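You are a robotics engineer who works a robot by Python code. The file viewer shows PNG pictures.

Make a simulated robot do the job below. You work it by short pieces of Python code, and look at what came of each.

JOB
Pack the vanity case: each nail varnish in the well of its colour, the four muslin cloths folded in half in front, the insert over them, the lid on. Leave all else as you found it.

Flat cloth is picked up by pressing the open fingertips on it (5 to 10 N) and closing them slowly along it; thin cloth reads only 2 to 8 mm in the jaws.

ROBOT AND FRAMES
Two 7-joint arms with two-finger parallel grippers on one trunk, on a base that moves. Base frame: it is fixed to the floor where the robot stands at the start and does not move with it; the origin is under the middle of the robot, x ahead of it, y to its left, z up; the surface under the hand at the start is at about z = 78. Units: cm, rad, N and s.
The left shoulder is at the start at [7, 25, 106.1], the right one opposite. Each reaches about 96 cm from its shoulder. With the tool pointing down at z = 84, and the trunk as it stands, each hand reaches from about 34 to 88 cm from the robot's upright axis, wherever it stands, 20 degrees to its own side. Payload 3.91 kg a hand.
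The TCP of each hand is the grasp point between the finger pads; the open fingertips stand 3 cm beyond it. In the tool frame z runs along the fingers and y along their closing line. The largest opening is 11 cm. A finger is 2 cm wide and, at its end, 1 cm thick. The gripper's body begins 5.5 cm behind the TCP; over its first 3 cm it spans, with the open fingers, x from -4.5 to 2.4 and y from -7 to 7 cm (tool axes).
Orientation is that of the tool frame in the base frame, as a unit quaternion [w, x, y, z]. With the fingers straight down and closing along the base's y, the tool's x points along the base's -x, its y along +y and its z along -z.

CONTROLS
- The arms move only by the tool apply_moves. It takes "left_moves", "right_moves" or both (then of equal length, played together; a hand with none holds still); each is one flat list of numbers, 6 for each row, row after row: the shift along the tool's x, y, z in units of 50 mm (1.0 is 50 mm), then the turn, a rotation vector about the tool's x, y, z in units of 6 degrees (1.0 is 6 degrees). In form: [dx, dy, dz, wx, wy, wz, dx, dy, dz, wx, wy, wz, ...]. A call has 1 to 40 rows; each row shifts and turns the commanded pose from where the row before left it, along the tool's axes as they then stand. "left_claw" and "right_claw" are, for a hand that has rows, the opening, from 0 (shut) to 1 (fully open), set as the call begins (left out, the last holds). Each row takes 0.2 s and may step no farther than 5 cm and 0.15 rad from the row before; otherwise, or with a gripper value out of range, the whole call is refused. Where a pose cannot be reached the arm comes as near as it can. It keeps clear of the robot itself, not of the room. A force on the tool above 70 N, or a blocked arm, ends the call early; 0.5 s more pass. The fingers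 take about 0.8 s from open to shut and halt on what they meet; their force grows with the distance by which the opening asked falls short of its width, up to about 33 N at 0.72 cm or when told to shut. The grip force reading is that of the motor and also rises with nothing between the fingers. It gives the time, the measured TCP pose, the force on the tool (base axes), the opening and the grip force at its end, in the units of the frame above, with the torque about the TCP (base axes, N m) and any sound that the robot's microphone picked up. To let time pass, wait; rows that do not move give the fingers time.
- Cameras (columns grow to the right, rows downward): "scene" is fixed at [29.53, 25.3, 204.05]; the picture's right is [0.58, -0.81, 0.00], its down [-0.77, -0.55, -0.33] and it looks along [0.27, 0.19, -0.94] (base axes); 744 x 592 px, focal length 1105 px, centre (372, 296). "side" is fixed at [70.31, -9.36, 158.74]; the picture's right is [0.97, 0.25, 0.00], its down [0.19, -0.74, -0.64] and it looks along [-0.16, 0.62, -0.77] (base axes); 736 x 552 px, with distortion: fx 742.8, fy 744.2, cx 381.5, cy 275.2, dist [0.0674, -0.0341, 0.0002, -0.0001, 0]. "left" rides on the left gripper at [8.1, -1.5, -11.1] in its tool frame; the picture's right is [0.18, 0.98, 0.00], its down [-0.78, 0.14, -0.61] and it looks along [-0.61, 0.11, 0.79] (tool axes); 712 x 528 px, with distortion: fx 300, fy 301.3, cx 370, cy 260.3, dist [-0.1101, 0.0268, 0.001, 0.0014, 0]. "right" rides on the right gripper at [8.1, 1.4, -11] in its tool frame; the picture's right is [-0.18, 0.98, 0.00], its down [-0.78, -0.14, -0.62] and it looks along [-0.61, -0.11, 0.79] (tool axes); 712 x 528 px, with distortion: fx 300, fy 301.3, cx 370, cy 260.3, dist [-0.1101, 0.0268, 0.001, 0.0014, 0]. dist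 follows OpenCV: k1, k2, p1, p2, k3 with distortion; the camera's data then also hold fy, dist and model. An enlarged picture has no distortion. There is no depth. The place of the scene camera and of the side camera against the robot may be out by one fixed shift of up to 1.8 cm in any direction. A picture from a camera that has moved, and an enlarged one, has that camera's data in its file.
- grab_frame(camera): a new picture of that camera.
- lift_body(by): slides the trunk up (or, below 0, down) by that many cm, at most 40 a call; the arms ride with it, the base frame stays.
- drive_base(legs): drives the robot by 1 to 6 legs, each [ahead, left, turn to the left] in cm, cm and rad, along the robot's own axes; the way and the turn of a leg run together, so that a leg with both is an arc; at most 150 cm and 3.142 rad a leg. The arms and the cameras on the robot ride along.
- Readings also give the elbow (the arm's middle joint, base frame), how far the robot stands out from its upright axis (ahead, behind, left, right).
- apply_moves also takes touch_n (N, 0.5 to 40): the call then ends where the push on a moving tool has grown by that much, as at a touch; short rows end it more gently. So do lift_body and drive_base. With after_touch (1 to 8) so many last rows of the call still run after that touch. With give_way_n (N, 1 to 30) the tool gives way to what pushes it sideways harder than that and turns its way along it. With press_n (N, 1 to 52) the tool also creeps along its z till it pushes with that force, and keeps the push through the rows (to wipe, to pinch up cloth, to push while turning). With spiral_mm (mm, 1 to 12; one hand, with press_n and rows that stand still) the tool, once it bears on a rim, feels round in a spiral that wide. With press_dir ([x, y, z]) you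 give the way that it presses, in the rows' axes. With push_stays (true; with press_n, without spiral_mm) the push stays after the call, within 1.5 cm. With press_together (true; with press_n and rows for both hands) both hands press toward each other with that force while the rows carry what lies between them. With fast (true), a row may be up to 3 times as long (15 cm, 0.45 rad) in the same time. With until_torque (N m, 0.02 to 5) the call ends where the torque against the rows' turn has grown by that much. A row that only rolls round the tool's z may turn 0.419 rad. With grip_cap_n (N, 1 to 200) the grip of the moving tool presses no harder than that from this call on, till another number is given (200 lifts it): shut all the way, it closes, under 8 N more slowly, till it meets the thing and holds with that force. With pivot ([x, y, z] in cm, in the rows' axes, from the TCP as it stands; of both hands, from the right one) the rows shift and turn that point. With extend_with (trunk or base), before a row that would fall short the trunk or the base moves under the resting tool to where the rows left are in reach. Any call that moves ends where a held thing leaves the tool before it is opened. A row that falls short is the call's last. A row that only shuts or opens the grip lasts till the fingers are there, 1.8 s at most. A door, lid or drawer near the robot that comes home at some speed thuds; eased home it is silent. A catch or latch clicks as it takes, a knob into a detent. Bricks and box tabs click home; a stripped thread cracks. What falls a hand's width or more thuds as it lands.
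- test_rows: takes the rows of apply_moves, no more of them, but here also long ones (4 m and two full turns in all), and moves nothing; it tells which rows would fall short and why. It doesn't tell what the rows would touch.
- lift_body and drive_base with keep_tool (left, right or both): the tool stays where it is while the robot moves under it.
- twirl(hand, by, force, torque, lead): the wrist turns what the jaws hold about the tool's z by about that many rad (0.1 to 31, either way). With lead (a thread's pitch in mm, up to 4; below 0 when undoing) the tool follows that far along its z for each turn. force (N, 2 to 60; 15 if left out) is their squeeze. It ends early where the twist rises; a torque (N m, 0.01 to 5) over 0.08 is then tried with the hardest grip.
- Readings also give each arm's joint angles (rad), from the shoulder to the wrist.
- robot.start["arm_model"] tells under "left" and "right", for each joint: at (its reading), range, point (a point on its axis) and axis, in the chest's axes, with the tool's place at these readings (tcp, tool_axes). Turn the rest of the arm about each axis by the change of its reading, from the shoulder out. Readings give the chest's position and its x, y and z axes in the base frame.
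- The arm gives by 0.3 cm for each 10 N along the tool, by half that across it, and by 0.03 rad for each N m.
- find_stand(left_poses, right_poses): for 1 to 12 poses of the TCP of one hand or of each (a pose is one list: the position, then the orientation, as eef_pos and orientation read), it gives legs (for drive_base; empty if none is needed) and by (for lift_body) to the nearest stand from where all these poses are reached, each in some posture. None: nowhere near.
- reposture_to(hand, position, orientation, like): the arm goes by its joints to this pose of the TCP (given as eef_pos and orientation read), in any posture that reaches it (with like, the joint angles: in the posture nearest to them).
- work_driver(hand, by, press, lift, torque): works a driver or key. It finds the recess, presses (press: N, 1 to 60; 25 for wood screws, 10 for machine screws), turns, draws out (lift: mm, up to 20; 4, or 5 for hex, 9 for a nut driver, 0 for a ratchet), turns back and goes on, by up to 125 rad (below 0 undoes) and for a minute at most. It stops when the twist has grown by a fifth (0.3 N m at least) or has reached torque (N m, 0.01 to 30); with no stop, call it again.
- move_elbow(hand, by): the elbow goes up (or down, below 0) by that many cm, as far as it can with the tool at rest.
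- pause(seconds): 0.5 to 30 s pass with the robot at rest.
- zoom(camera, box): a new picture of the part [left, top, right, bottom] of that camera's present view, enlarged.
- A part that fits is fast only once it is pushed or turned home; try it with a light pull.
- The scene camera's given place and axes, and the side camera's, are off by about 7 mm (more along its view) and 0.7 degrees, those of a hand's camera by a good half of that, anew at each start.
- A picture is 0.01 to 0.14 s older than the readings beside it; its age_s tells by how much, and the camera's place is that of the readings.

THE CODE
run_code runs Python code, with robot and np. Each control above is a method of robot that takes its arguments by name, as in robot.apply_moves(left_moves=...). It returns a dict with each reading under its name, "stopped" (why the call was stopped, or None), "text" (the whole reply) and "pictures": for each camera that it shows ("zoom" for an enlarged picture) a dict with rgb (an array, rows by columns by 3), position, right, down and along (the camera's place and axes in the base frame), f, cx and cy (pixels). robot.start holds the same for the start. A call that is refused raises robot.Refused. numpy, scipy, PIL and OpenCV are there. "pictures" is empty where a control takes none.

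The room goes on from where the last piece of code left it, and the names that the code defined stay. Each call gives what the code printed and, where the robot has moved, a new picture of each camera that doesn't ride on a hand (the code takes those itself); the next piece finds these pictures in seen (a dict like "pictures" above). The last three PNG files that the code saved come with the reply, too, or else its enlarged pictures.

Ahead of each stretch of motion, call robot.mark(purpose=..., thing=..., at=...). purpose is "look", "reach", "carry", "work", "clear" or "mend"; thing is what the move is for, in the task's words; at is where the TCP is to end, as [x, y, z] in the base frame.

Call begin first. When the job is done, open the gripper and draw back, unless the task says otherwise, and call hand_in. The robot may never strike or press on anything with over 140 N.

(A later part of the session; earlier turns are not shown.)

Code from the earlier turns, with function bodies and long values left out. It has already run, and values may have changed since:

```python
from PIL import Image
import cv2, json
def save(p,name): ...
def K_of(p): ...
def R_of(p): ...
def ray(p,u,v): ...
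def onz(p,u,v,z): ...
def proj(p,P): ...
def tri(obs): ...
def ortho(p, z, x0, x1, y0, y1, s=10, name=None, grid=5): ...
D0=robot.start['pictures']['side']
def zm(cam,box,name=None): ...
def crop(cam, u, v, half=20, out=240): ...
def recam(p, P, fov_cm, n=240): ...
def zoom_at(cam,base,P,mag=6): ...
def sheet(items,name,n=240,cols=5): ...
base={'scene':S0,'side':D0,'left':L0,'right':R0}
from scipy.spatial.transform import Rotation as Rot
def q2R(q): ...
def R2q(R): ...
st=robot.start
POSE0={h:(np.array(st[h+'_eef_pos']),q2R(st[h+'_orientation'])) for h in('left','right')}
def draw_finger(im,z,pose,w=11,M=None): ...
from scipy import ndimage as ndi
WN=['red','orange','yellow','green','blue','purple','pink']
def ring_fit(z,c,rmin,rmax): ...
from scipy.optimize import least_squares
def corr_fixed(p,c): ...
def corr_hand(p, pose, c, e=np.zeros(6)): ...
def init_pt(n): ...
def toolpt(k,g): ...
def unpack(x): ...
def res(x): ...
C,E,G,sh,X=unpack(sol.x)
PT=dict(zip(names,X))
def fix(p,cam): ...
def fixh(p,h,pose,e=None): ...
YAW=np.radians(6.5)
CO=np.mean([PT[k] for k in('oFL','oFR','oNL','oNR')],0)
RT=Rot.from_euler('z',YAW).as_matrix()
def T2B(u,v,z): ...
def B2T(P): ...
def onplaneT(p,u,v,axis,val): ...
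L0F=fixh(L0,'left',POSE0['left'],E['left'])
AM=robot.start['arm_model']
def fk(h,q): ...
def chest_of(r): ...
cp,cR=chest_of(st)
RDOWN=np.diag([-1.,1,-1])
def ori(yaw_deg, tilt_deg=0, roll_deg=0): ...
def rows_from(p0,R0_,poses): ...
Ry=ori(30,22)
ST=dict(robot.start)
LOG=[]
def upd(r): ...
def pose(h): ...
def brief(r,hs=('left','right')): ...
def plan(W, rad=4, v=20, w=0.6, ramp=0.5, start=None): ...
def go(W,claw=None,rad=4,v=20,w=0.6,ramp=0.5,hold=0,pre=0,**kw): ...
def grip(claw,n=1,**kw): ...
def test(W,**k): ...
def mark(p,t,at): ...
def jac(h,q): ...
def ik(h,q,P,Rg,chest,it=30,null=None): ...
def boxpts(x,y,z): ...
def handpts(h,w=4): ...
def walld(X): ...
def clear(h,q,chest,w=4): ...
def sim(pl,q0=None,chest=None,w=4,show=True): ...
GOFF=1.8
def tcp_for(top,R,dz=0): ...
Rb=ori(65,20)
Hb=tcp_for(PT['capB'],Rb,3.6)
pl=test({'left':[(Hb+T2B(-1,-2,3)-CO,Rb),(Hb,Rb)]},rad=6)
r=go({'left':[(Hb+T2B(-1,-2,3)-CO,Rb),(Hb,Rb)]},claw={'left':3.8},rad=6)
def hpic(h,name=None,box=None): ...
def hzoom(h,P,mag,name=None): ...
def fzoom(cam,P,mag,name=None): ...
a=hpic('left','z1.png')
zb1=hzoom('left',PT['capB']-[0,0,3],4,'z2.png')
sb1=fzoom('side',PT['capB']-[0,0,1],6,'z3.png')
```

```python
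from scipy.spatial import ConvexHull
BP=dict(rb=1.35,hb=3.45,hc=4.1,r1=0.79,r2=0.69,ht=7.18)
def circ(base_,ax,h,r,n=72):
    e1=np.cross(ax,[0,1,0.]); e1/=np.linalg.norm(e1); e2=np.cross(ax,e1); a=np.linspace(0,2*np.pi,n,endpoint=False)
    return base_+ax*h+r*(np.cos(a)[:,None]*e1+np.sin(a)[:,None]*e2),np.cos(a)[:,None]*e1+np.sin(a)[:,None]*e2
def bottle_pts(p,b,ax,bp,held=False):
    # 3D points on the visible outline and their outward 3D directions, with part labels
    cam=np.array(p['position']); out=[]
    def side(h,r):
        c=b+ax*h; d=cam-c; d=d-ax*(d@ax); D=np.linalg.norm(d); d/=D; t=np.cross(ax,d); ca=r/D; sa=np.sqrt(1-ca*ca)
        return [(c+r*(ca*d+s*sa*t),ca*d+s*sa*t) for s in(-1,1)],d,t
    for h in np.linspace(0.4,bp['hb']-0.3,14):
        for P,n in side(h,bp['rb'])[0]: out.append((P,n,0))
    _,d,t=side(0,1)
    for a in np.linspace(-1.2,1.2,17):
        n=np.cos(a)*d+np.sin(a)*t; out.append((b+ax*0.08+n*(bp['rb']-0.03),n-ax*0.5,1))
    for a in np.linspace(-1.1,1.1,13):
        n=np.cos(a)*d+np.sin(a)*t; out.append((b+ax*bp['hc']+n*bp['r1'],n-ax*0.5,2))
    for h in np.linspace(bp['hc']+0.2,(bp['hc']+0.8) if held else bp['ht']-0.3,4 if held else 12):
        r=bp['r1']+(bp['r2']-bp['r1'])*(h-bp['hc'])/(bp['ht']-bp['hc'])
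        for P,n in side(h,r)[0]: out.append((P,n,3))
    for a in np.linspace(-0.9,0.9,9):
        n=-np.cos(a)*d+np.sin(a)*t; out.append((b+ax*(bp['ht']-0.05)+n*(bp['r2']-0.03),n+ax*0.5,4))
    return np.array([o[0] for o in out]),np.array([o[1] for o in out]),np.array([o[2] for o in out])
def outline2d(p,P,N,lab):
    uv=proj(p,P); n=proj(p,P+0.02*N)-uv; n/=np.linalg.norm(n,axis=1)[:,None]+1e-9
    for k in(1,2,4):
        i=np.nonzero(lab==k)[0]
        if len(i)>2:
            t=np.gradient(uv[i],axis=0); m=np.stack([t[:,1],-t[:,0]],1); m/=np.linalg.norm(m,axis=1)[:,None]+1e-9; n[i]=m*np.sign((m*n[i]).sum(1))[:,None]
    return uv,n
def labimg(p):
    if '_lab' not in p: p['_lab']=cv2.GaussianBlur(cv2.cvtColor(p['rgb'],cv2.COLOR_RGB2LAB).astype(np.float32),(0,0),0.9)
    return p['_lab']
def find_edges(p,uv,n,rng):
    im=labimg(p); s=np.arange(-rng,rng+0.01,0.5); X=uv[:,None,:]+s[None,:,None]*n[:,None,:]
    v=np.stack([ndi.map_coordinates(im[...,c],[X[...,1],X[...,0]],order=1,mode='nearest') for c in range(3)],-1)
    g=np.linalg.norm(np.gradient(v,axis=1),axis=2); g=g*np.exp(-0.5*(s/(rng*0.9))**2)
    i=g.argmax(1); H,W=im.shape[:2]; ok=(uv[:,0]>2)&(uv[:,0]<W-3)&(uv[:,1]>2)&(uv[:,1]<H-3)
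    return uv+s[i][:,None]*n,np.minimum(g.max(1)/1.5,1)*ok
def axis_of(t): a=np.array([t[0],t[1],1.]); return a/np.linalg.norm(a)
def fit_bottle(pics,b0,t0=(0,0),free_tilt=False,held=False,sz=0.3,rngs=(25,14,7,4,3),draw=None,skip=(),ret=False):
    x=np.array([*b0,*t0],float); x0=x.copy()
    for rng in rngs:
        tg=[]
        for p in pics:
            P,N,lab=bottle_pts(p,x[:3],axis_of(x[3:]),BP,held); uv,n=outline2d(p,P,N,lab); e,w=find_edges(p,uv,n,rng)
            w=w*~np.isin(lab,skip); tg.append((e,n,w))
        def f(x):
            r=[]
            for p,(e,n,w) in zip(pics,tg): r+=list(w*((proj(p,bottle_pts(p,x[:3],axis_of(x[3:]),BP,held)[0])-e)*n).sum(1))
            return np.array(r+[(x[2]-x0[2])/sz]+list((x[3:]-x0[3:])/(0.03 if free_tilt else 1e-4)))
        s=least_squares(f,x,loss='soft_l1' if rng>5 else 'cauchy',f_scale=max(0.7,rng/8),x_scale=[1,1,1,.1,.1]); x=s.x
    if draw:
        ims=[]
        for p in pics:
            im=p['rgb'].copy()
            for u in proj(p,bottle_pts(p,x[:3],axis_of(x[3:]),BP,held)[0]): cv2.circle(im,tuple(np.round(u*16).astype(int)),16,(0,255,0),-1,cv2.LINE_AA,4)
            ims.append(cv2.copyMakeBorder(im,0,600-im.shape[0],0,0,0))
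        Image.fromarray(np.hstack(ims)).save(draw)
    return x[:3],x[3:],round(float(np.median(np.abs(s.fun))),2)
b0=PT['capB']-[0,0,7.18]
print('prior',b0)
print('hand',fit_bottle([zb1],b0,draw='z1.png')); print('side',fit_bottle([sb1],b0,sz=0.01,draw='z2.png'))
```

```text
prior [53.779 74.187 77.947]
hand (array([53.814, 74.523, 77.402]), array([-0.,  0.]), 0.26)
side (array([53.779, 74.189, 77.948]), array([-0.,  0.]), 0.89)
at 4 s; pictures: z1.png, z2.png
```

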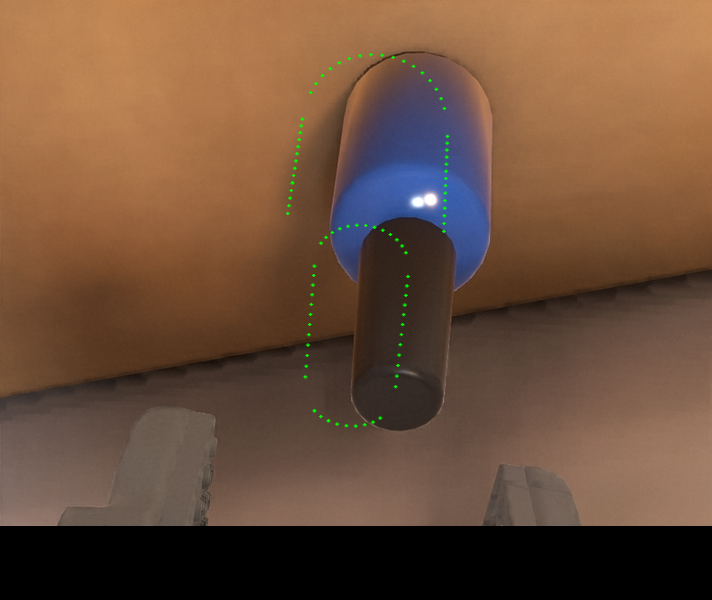

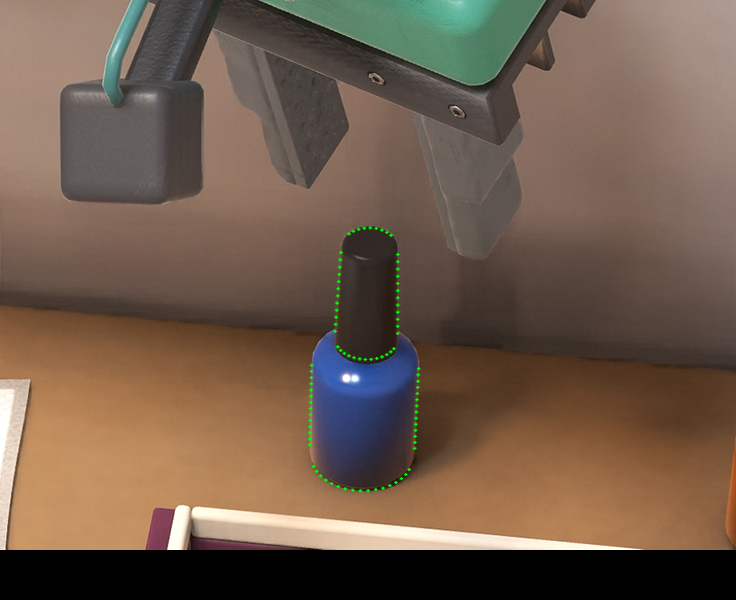

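```python
def gradmag(p):
    if '_g' not in p:
        im=cv2.GaussianBlur(labimg(p),(0,0),1.8); p['_g']=(np.stack([cv2.Sobel(im[...,c],cv2.CV_32F,1,0,ksize=3)/8 for c in range(3)],-1),np.stack([cv2.Sobel(im[...,c],cv2.CV_32F,0,1,ksize=3)/8 for c in range(3)],-1))
    return p['_g']
def coarse2d(p,uv,n,R=90,step=2,cap=4):
    gx,gy=gradmag(p); H,W=gx.shape[:2]; d=np.arange(-R,R+1,step); sc=np.zeros((len(d),len(d)))
    for (u,v),(a,b) in zip(uv,n):
        U=np.round(u+d).astype(int); V=np.round(v+d).astype(int); m=((V>=0)&(V<H))[:,None]&((U>=0)&(U<W))[None]
        ix=np.ix_(np.clip(V,0,H-1),np.clip(U,0,W-1))
        al=np.linalg.norm(gx[ix]*a+gy[ix]*b,axis=2); ac=np.linalg.norm(-gx[ix]*b+gy[ix]*a,axis=2)
        sc+=m*np.clip(al-0.7*ac,0,cap)
    i,j=np.unravel_index(sc.argmax(),sc.shape); return np.array([d[j],d[i]]),sc.max()/len(uv)
def coarse_bottle(p,b0,t0=(0,0),held=False,R=110):
    P,N,lab=bottle_pts(p,b0,axis_of(t0),BP,held); uv,n=outline2d(p,P,N,lab); d,s=coarse2d(p,uv,n,R)
    dep=np.dot(b0+[0,0,3.5]-p['position'],p['along']); return b0+(d[0]*np.array(p['right'])+d[1]*np.array(p['down']))*dep/p['f']
bh=fit_bottle([zb1],coarse_bottle(zb1,b0),rngs=(14,7,4,3),draw='z1.png'); print(bh, 'diff T',(bh[0]-b0)@RT)
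im=sb1['rgb'].copy(); draw_finger(im,sb1,pose('left'),3.83)
P,R=pose('left')
for k in('s1','s2','s3','s4'): print(k,proj(sb1,P+R@toolpt(k,G)).round(0))
Image.fromarray(im).save('z2.png')
im=a['rgb'].copy()
for k in['capB','capO','capY','wFL','oFL','lipFL','w_red']:
    cv2.circle(im,tuple(np.round(proj(a,PT[k])*16).astype(int)),24,(0,255,0),-1,cv2.LINE_AA,4)
draw_finger(im,a,pose('left'),3.83)
Image.fromarray(im).save('z3.png')
```

```text
(array([53.004, 74.379, 77.705]), array([ 0., -0.]), 0.49) diff T [-0.748  0.278 -0.242]
s1 [429. 112.]
s2 [349.  80.]
s3 [161.   3.]
s4 [ 85. -28.]
at 4 s; pictures: z1.png, z2.png, z3.png
```

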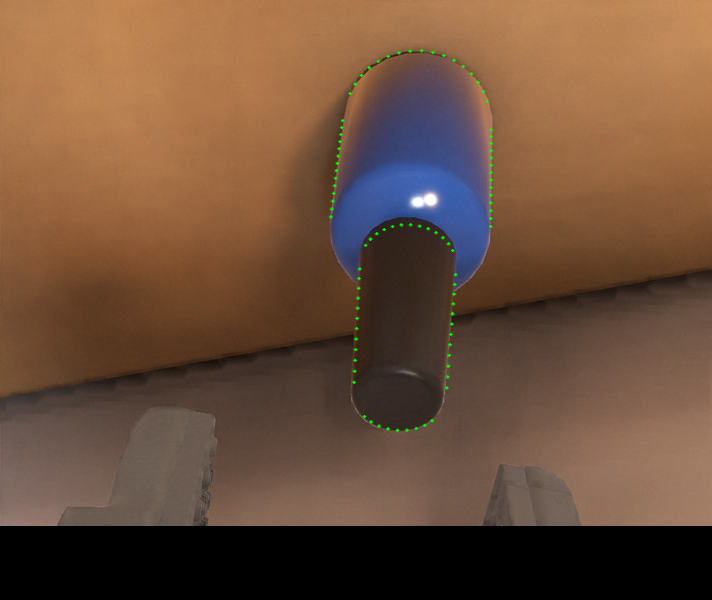

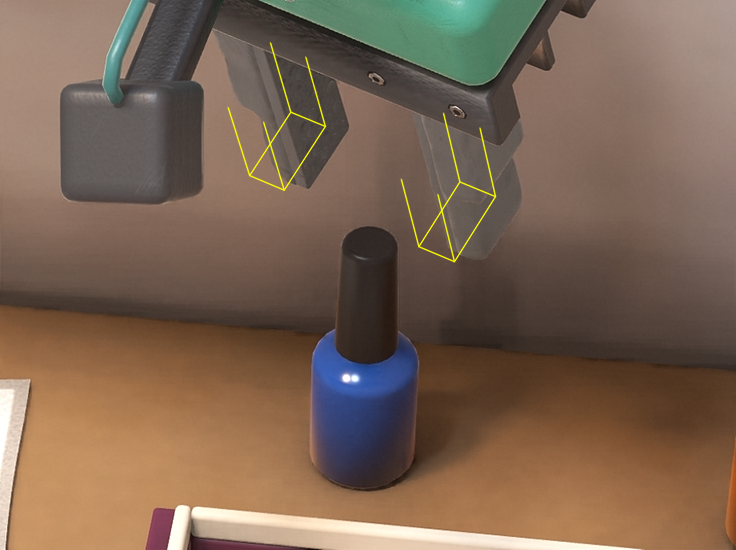

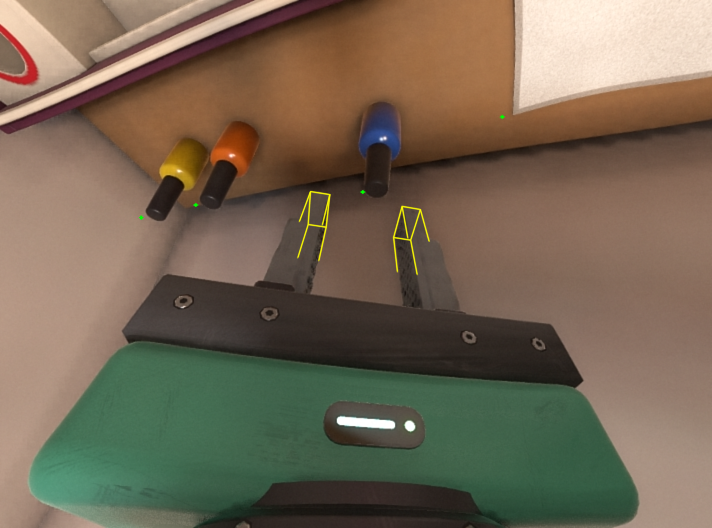

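```python
BP['hc']=4.0
bh=fit_bottle([zb1],bh[0],rngs=(7,4,3)); print(bh)
def pick_down(h,b,R,name):
    Tg=tcp_for(b+[0,0,7.18],R); mark('reach',name+' nail varnish',Tg)
    r=go({h:[(Tg+[0,0,2.2],R),(Tg,R)]},rad=1.5,v=8,ramp=0.4); brief(r,[h]); print('aim',B2T(Tg))
    r=grip({h:0},grip_cap_n=18); brief(r,[h])
pick_down('left',bh[0],Rb,'blue')
zb2=hzoom('left',bh[0]+[0,0,3.5],3.5,'z2.png')
print(fit_bottle([zb2],coarse_bottle(zb2,bh[0],held=True),free_tilt=True,held=True,rngs=(12,7,4,3),draw='z1.png'))
```

```text
(array([53.004, 74.385, 77.693]), array([ 0., -0.]), 0.52)
stopped: None t 5.3
  left T [-9.36 23.86 85.45] F [-0.5, 0.4, 0.1] w 3.83 g 0.1 elbowT [-49.3  19.  108. ] q [2.004, 1.438, -2.133, 1.435, 1.3, -1.333, 1.288]
aim [-9.437 23.909 85.465]
stopped: None t 6.8
  left T [-9.39 23.85 85.46] F [-1.0, 0.0, 2.0] w 1.4 g 17.3 elbowT [-49.3  19.  108. ] q [2.002, 1.438, -2.129, 1.433, 1.304, -1.333, 1.285]
(array([53.02 , 74.424, 77.784]), array([ 0.013, -0.01 ]), 0.49)
at 7 s; pictures: scene, side, z2.png, z1.png
```

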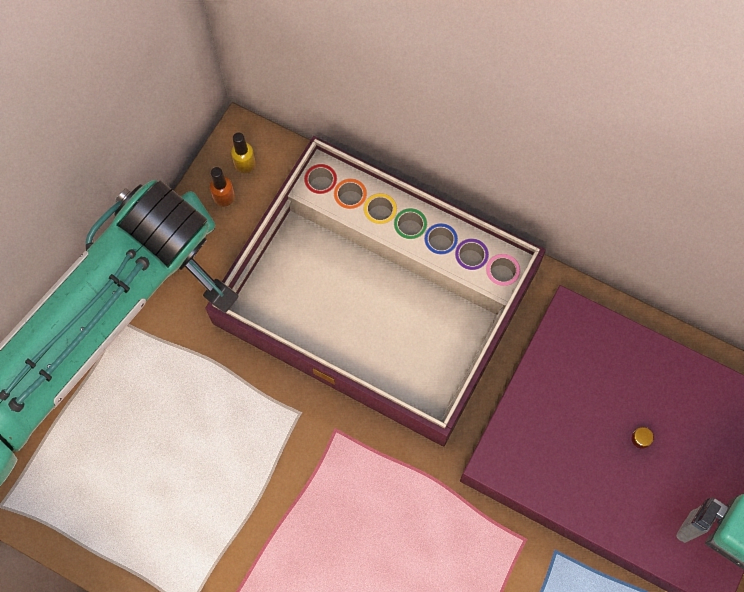

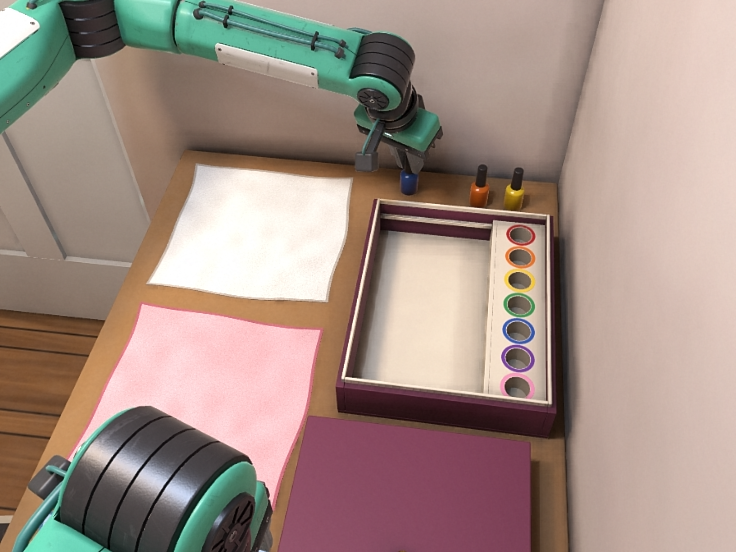

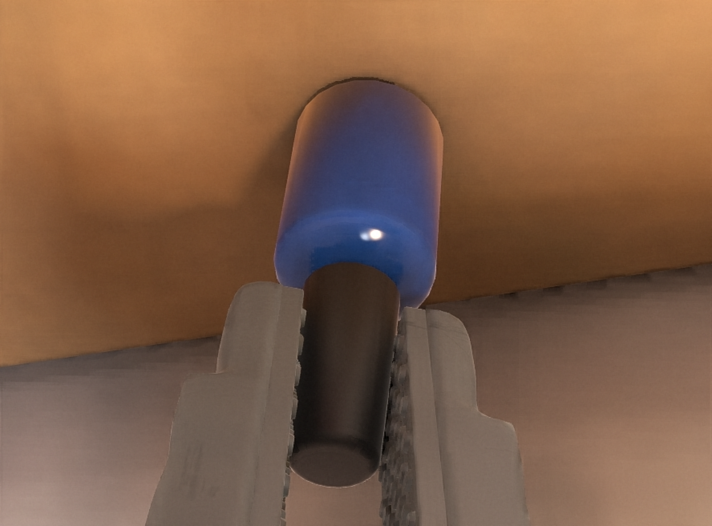

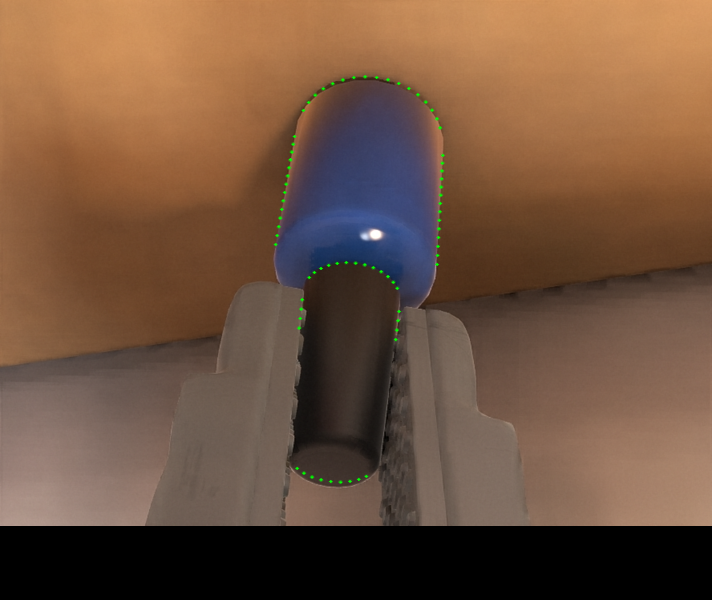

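```python
HELD={}
def set_held(h,b,t=(0,0)):
    P,R=pose(h); HELD[h]=(R.T@(b-P),R.T@axis_of(t))
def held_now(h):
    P,R=pose(h); a=R@HELD[h][1]; return P+R@HELD[h][0],a[:2]/a[2]
set_held('left',np.array([53.02,74.42,77.75]))
def carry_plan(h,name,Rw,zc,eoff=np.zeros(3),zh=1.3,via=[]):
    P,R=pose(h); b,_=held_now(h); Wl=PT['w_'+name]+eoff
    Hw=Wl+[0,0,zh]-Rw@HELD[h][0]
    up=P+[0,0,zc-b[2]]; top=Hw+[0,0,zc-(Wl[2]+zh)]
    return {h:[(up,R)]+via+[(top,Rw),(Hw,Rw)]},Hw
Rw=ori(15,20)
W,Hw=carry_plan('left','blue',Rw,88.0,eoff=np.array([-0.5,0.1,-0.2]))
pl=test(W,rad=3); sim(pl,w=1.5)
mark('carry','blue nail varnish',Hw-[0,0,4])
r=go(W,rad=3,v=[14,20,10]); brief(r,['left'])
a=hpic('left','z1.png'); zw=hzoom('left',held_now('left')[0]+[0,0,2.2],2.2,'z2.png'); sw=fzoom('side',PT['w_blue']+[0,0,2],5,'z3.png')
```

```text
14 rows: every row is in reach
left err 0.000 {'arm': 3.5, 'wrist': 4.5, 'hand': 2.4, 'low': 99.1} elbow [-33.    8.9 113.3] q [ 1.9   0.94 -2.    1.34  1.55 -1.2   0.78]
stopped: None t 10.3
  left T [ 7.17 -4.05 91.84] F [0.0, -0.3, -0.4] w 1.4 g 17.3 elbowT [-33.4   9.3 112.8] q [1.871, 0.955, -1.943, 1.356, 1.52, -1.232, 0.791]
at 10 s; pictures: scene, side, z1.png, z2.png, z3.png
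```

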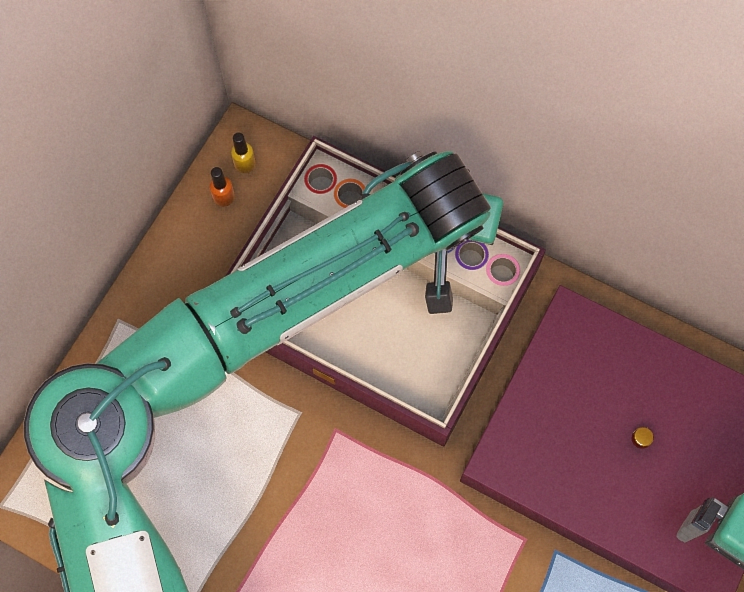

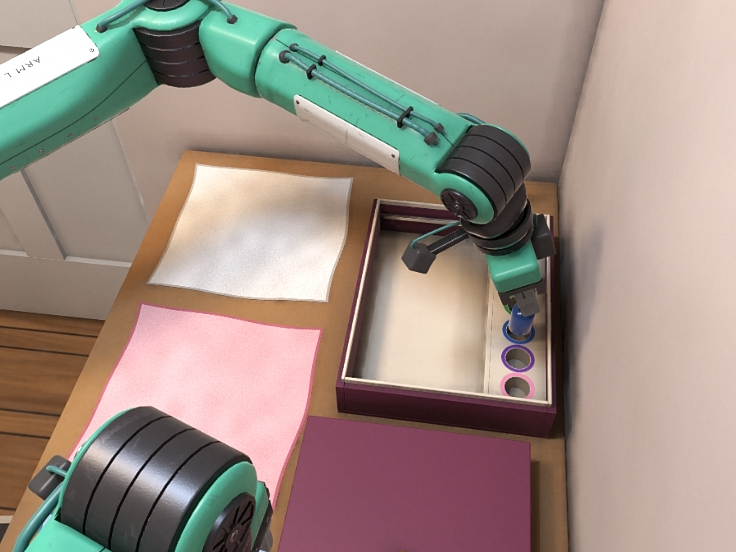

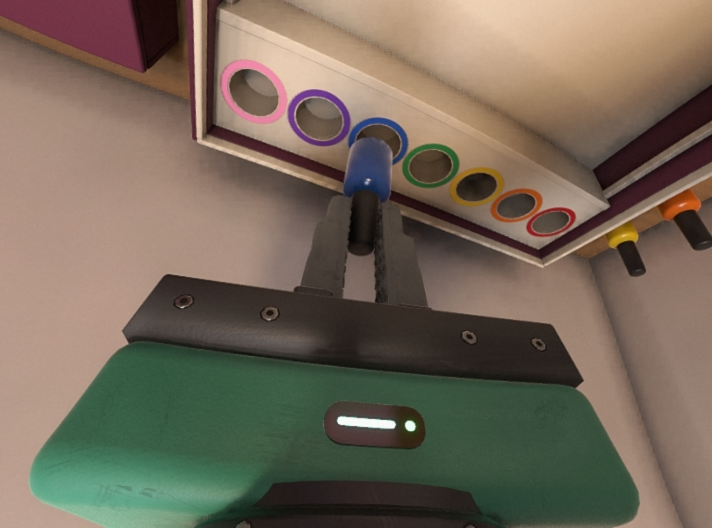

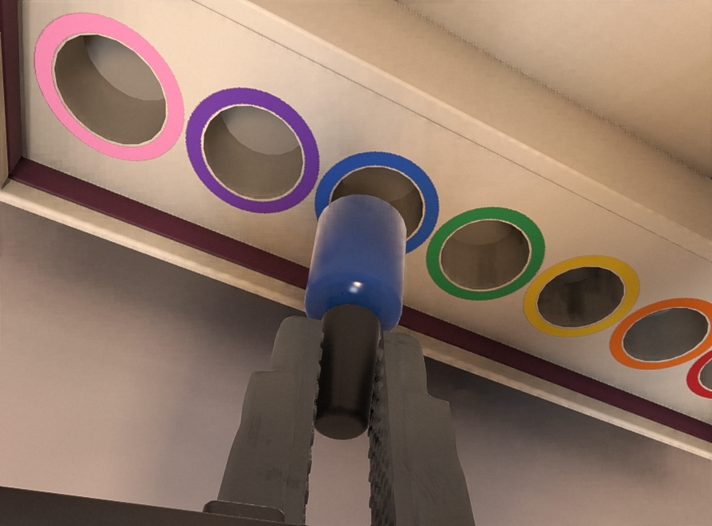

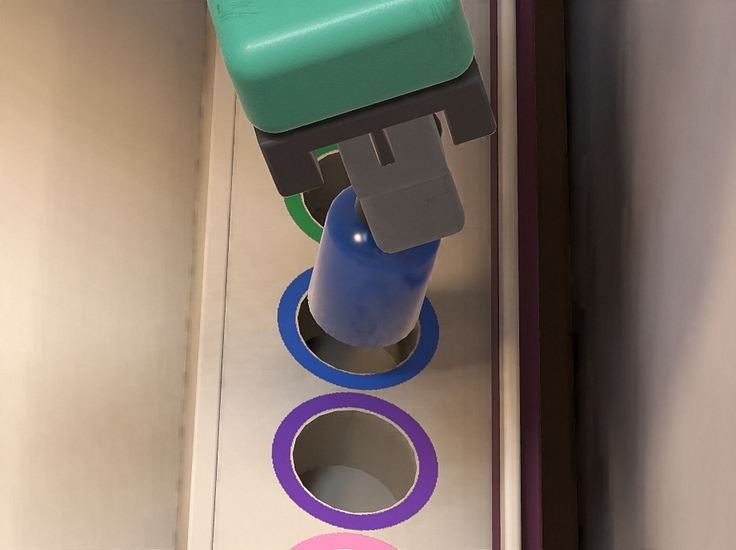

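```python
def ring_pts(x,names_,ctr,ro=1.955):
    Rr=Rot.from_rotvec(x[3:]).as_matrix(); a=np.linspace(0,2*np.pi,36,endpoint=False); N=np.stack([np.cos(a),np.sin(a),0*a],1)
    P=np.vstack([PT['w_'+k]+ro*N for k in names_]); NN=np.vstack([N]*len(names_))
    return (P-ctr)@Rr.T+ctr+x[:3],NN
def ring2d(p,P):
    uv=proj(p,P); u=uv.reshape(-1,36,2); t=np.roll(u,-1,1)-np.roll(u,1,1); n=np.stack([t[...,1],-t[...,0]],-1).reshape(-1,2)
    return uv,n/np.linalg.norm(n,axis=1)[:,None]
FILLED=[]
def occl_mask(p,bottles):
    m=np.zeros(p['rgb'].shape[:2],np.uint8)
    for b,t in bottles:
        ax=axis_of(t)
        for (h0,r0),(h1,r1) in[((0,1.45),(3.9,1.45)),((4,0.9),(7.3,0.9))]:
            uv=proj(p,np.vstack([circ(b,ax,h0,r0)[0],circ(b,ax,h1,r1)[0]])); cv2.fillConvexPoly(m,cv2.convexHull(np.int32(np.clip(uv,-3000,3000))),1)
    return m
def fit_wells(p,name,x0=np.zeros(3),held=None,im=None):
    i=WN.index(name); ns=WN[max(0,i-3):i+4]; ctr=PT['w_'+name]; x=np.concatenate([x0,np.zeros(3)])
    def vis(x,uv):
        bl=[(PT['w_'+k]+x[:3]+[0,0,2.6-2.6],(0,0)) for k in FILLED]+([held] if held else [])
        m=np.zeros(p['rgb'].shape[:2],np.uint8)
        if held: m|=occl_mask(p,[held])
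        for k in FILLED:
            b=PT['w_'+k]+x[:3]
            for (h0,r0),(h1,r1) in[((0,1.55),(1.2,1.55)),((1,1.0),(4.7,1.0))]:
                q=proj(p,np.vstack([circ(b,axis_of((0,0)),h0,r0)[0],circ(b,axis_of((0,0)),h1,r1)[0]])); cv2.fillConvexPoly(m,cv2.convexHull(np.int32(np.clip(q,-3000,3000))),1)
        H,W=m.shape; return m[np.clip(uv[:,1].astype(int),0,H-1),np.clip(uv[:,0].astype(int),0,W-1)]==0
    uv,n=ring2d(p,ring_pts(x,ns,ctr)[0]); ok=vis(x,uv); uv2,_=ring2d(p,ring_pts(x,ns,ctr,1.55)[0])
    d,s=coarse2d(p,np.vstack([uv[ok],uv2[ok]]),np.vstack([n[ok],n[ok]]),36,2); dep=np.dot(ctr-p['position'],p['along']); x[:3]+=(d[0]*np.array(p['right'])+d[1]*np.array(p['down']))*dep/p['f']
    for rng in(8,6,4,3,2):
        uv,n=ring2d(p,ring_pts(x,ns,ctr)[0]); e,w=find_edges(p,uv,n,rng); w=w*vis(x,uv)
        f=lambda x:np.concatenate([w*((proj(p,ring_pts(x,ns,ctr)[0])-e)*n).sum(1),x[3:]/0.008])
        s=least_squares(f,x,loss='cauchy',f_scale=max(0.6,rng/5),x_scale=[1,1,1,.1,.1,.1]); x=s.x
    if im is not None:
        for u in proj(p,ring_pts(x,ns,ctr)[0])[w>0]: cv2.circle(im,tuple(np.round(u*16).astype(int)),16,(0,255,255),-1,cv2.LINE_AA,4)
    return x,round(float(np.median(np.abs(s.fun[:-3][w>0]))),2)
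def measure_well(h,name,eoff):
    b,t=held_now(h); z=hzoom(h,b+[0,0,2.2],2.2); zc=hzoom(h,b+[0,0,3.3],3.5)
    bb,tt,e1=fit_bottle([zc],b,t,free_tilt=True,held=True,sz=0.05,rngs=(12,7,4,3)); im=z['rgb'].copy()
    x,e2=fit_wells(z,name,eoff,(bb,tt),im)
    for u in proj(z,bottle_pts(z,bb,axis_of(tt),BP,True)[0]): cv2.circle(im,tuple(np.round(u*16).astype(int)),16,(0,255,0),-1,cv2.LINE_AA,4)
    sw=fzoom('side',PT['w_'+name]+[0,0,2],5); ims=sw['rgb'].copy()
    bw=bb-x[:3]
    for u in proj(sw,bottle_pts(sw,bw,axis_of(tt),BP,True)[0]): cv2.circle(ims,tuple(np.round(u*16).astype(int)),16,(0,255,0),-1,cv2.LINE_AA,4)
    Image.fromarray(np.hstack([im,ims[:526]])).save('w.png')
    print('bottle moved in hand',(bb-b).round(2),'tilt',tt,e1,'| wells off',x.round(3),e2,'| bottle - well (T)',((bb-PT['w_'+name]-x[:3])@RT).round(2))
    set_held(h,bb,tt); return x
xw=measure_well('left','blue',np.array([-0.5,0.1,-0.2]))
```

```text
bottle moved in hand [ 0.01 -0.02  0.17] tilt [-0.016 -0.018] 0.52 | wells off [-0.481  0.589 -0.09   0.006 -0.011  0.01 ] 0.02 | bottle - well (T) [-0.07 -0.46  1.41]
at 10 s; pictures: w.png
```

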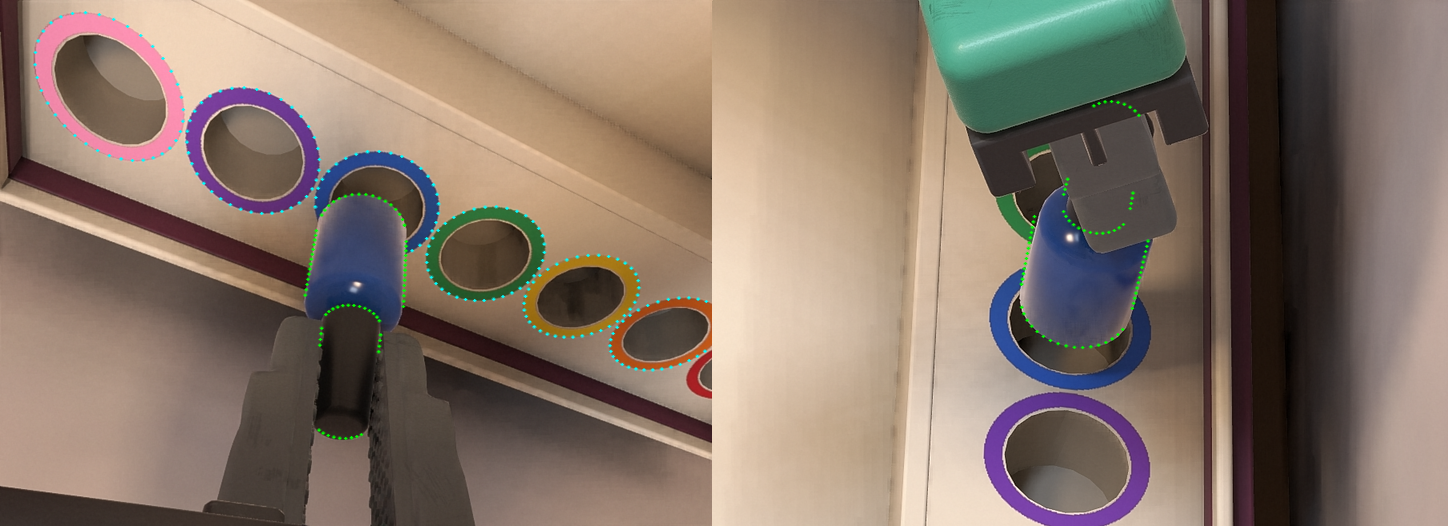

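```python
def insert(h,name,x,depth=3.0):
    P,R=pose(h); b,t=held_now(h); Wl=PT['w_'+name]+x[:3]
    # aim the lower body (1 cm over the base) at the well's axis
    d=Wl-b; d[:2]-=0.8*np.array(t); A=P+d+[0,0,0.55]; B=P+d+[0,0,-depth]
    mark('carry',name+' nail varnish',B)
    r=go({h:[(A,R),(B,R)]},rad=0.3,v=2.5,ramp=0.2,touch_n=4); brief(r,[h])
    print('base below ring',(held_now(h)[0]-Wl).round(2)); return r
r=insert('left','blue',xw)
hzoom('left',held_now('left')[0]+[0,0,3.5],2.5,'z1.png'); fzoom('side',PT['w_blue']+[0,0,2],5,'z2.png');
```

```text
stopped: stopped in row 11 (left hand): the force on the tool changed by as much as was asked; the commanded pose now lies on the row's line, as far along as the tool got t 13.0
  left T [ 7.29 -3.66 88.2 ] F [0.0, -0.3, -0.5] w 1.4 g 17.7 elbowT [-33.1   9.3 111.6] q [1.824, 0.955, -1.967, 1.351, 1.504, -1.166, 0.799]
base below ring [ 0.06 -0.06 -2.23]
at 13 s; pictures: scene, side, z1.png, z2.png
```

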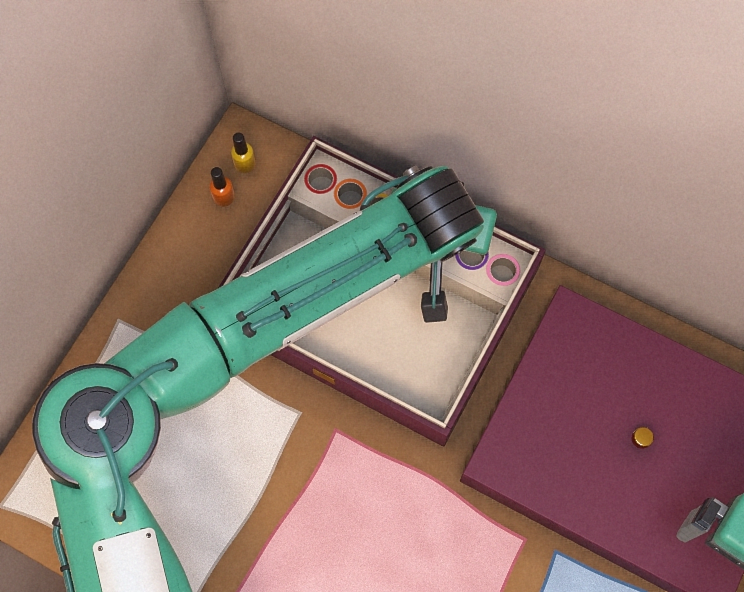

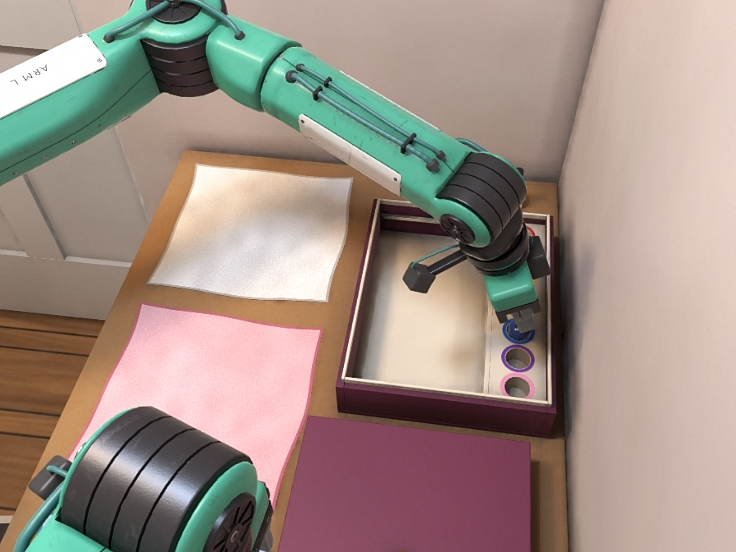

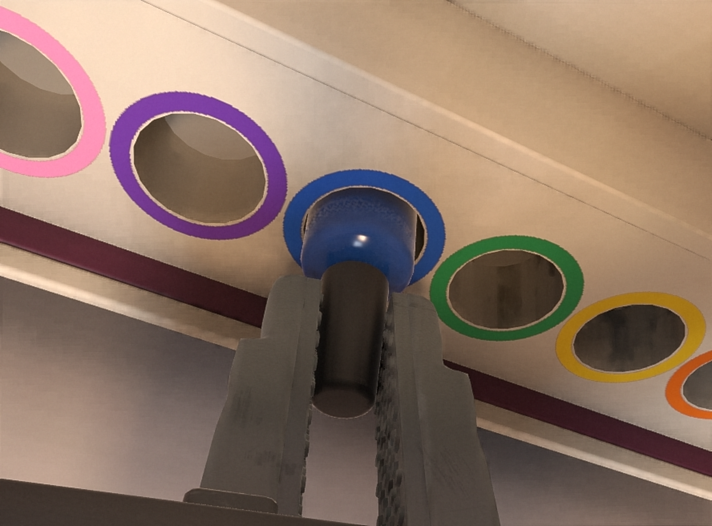

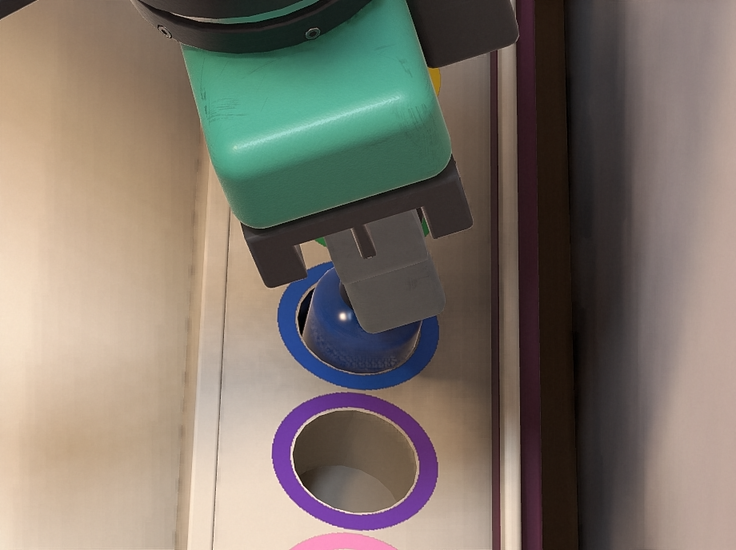

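```python
def release_and_reach(h,name,top,R2,eoff,via=[],w=2.9,rise=5.0,v=None,extra=None,claw2=None):
    P,R=pose(h); H=tcp_for(top+eoff,R2,3.6); A=P+[0,0,rise]; Bp=H+[0,0,max(2.5,A[2]-H[2]-1)]
    W={h:[(A,R)]+via+[(Bp,R2),(H,R2)]}
    pl=test(W,rad=2.5,v=v or [12]+[22]*(1+len(via))+[12]); sim(pl,w=w)
    mark('reach',name+' nail varnish',tcp_for(top+eoff,R2))
    r=go(W,claw={h:w},rad=2.5,v=v or [12]+[22]*(1+len(via))+[12],pre=3); brief(r,[h]); return r
def measure_bottle(h,b0):
    z=hzoom(h,b0+[0,0,4.2],3.6); b=fit_bottle([z],coarse_bottle(z,b0,R=70),rngs=(14,7,4,3),sz=0.15,draw='z1.png'); print(b,'off',(b[0]-b0).round(2)); return b[0]
Ro=ori(55,20); eL=np.array([-0.75,0.25,-0.2])
release_and_reach('left','orange',PT['capO'],Ro,eL); FILLED.append('blue')
bo=measure_bottle('left',PT['capO']-[0,0,7.18]+eL)
s=fzoom('side',PT['w_blue']+[0,0,2],5); s2=fzoom('scene',PT['w_blue']+[0,0,2],6)
print('blue in well',B2T(fit_bottle([s,s2],PT['w_blue']-[0,0,2.5],free_tilt=True,rngs=(10,6,4,3),skip=(0,1),draw='z2.png')[0]))
```

```text
12 rows: every row is in reach
left err 0.000 {'arm': 7.0, 'wrist': 5.0, 'hand': 2.6, 'low': 101.5} elbow [-39.3  14.4 110.4] q [ 1.86  1.16 -2.02  1.05  1.47 -1.27  0.99]
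stopped: None t 16.6
  left T [ 1.19 22.73 89.04] F [-0.3, 0.2, 0.2] w 2.92 g 0.1 elbowT [-39.9  14.7 110.2] q [1.859, 1.176, -1.998, 1.08, 1.445, -1.279, 1.005]
(array([63.797, 74.439, 77.775]), array([ 0., -0.]), 0.6) off [-0.06  0.12  0.02]
blue in well [ 8.233 -4.169 80.482]
at 17 s; pictures: scene, side, z1.png, z2.png
```

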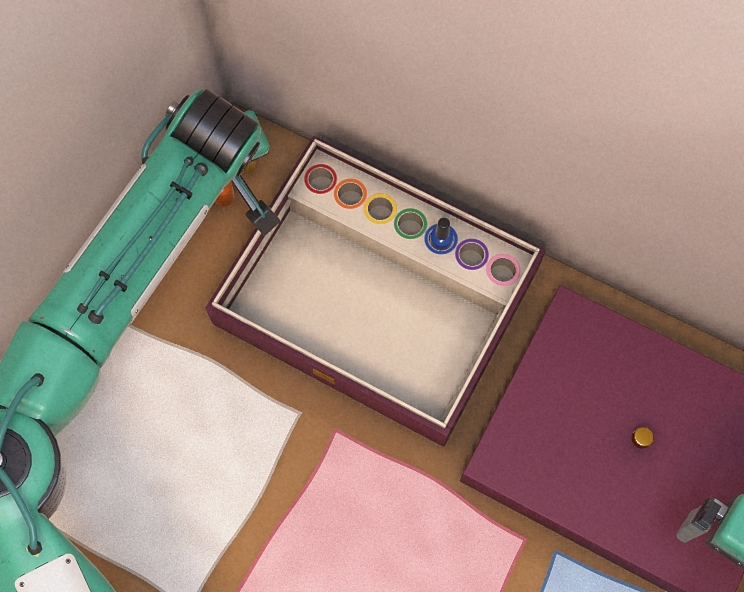

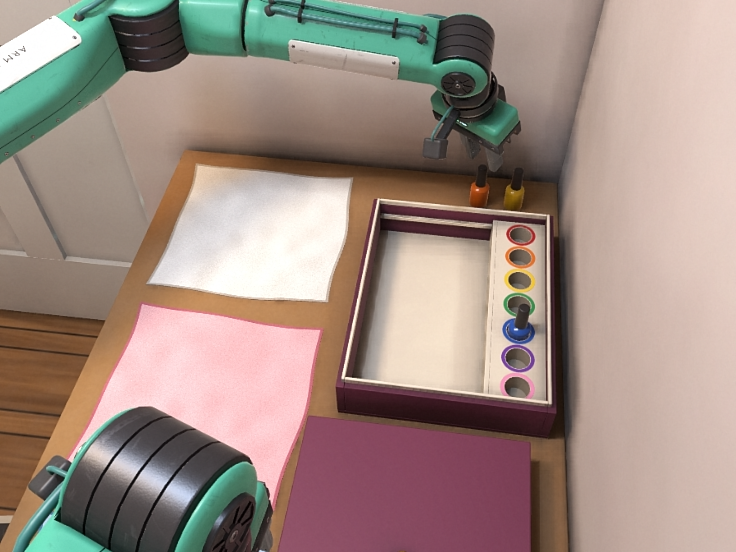

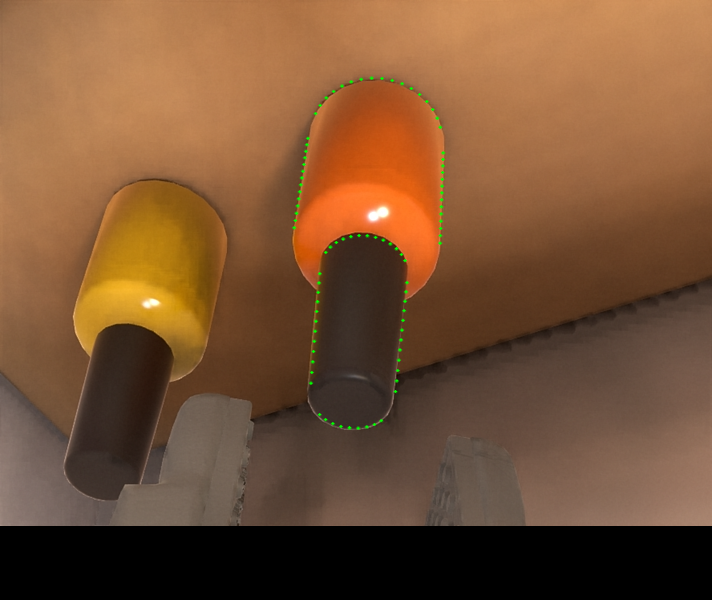

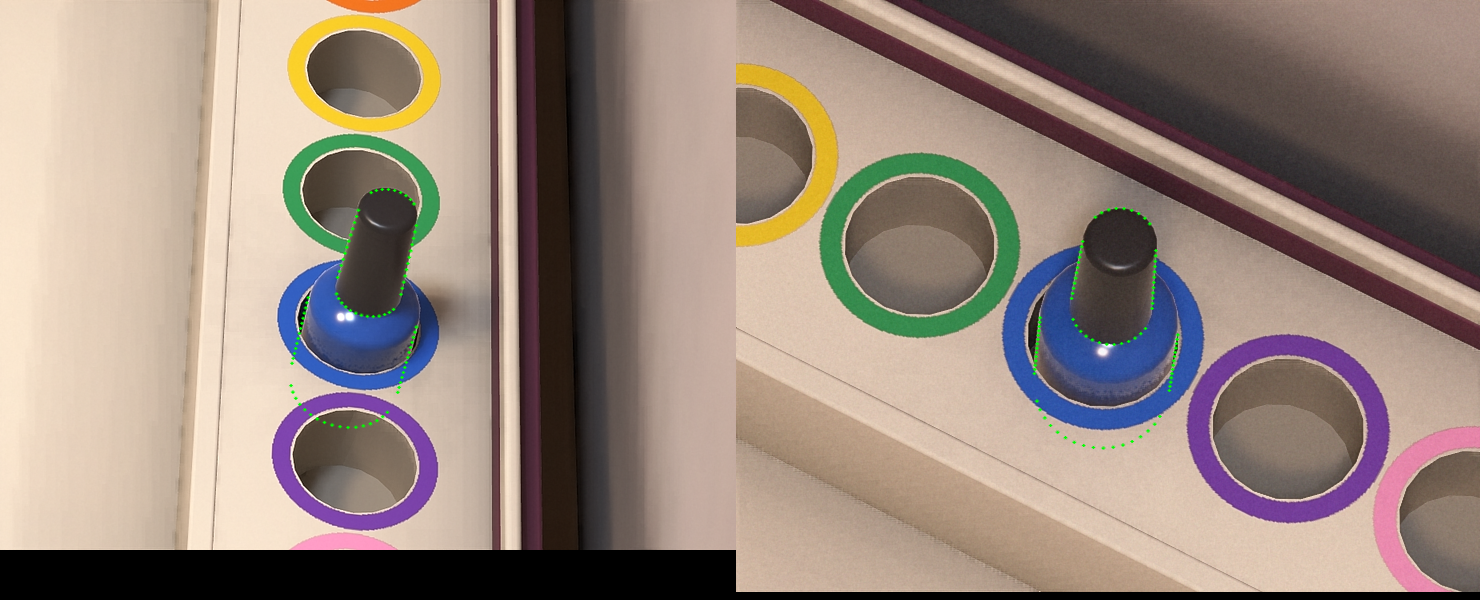

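```python
def pick_and_carry(h,name,b,R,Rw,eoff,zc=88.0,via=[],v=None):
    pick_down(h,b,R,name)
    assert 1.1<ST[h+'_gripper_width']<1.7
    z=hzoom(h,b+[0,0,3.5],3.5); bb,tt,e=fit_bottle([z],b,free_tilt=True,held=True,sz=0.05,rngs=(12,7,4,3)); print('in hand',(bb-b).round(2),tt,e); set_held(h,bb,tt)
    W,Hw=carry_plan(h,name,Rw,zc,eoff=eoff,via=via); v=v or [14]+[22]*(1+len(via))+[10]
    pl=test(W,rad=3,v=v); sim(pl,w=1.5)
    mark('carry',name+' nail varnish',Hw-[0,0,3.7])
    r=go(W,rad=3,v=v); brief(r,[h])
    return measure_well(h,name,eoff)
xw=pick_and_carry('left','orange',bo,Ro,ori(20,20),np.array([-0.65,0.55,-0.1]))
```

```text
stopped: None t 18.0
  left T [ 1.19 22.76 85.55] F [-0.3, 0.1, 0.1] w 2.92 g 0.1 elbowT [-39.6  14.6 109.5] q [1.815, 1.171, -2.039, 1.073, 1.475, -1.201, 1.019]
aim [ 1.2   22.795 85.546]
stopped: None t 19.2
  left T [ 1.21 22.77 85.53] F [-0.6, 0.1, 0.2] w 1.43 g 18.5 elbowT [-39.5  14.6 109.5] q [1.813, 1.168, -2.035, 1.068, 1.48, -1.206, 1.014]
in hand [-0.07 -0.06  0.23] [-0.002 -0.038] 0.68
13 rows: every row is in reach
left err 0.000 {'arm': 6.7, 'wrist': 4.8, 'hand': 2.5, 'low': 98.9} elbow [-35.6  11.6 111.6] q [ 1.86  1.04 -1.96  1.16  1.57 -1.21  0.59]
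stopped: None t 22.3
  left T [ 7.11  8.35 91.68] F [0.2, 0.0, -0.5] w 1.4 g 17.6 elbowT [-36.   11.8 111.6] q [1.861, 1.052, -1.941, 1.185, 1.543, -1.223, 0.604]
bottle moved in hand [-0.   -0.01 -0.01] tilt [-0.022 -0.039] 0.5 | wells off [-0.66   0.487 -0.101  0.003 -0.005  0.01 ] 0.03 | bottle - well (T) [-0.03 -0.03  1.28]
at 22 s; pictures: scene, side, w.png
```

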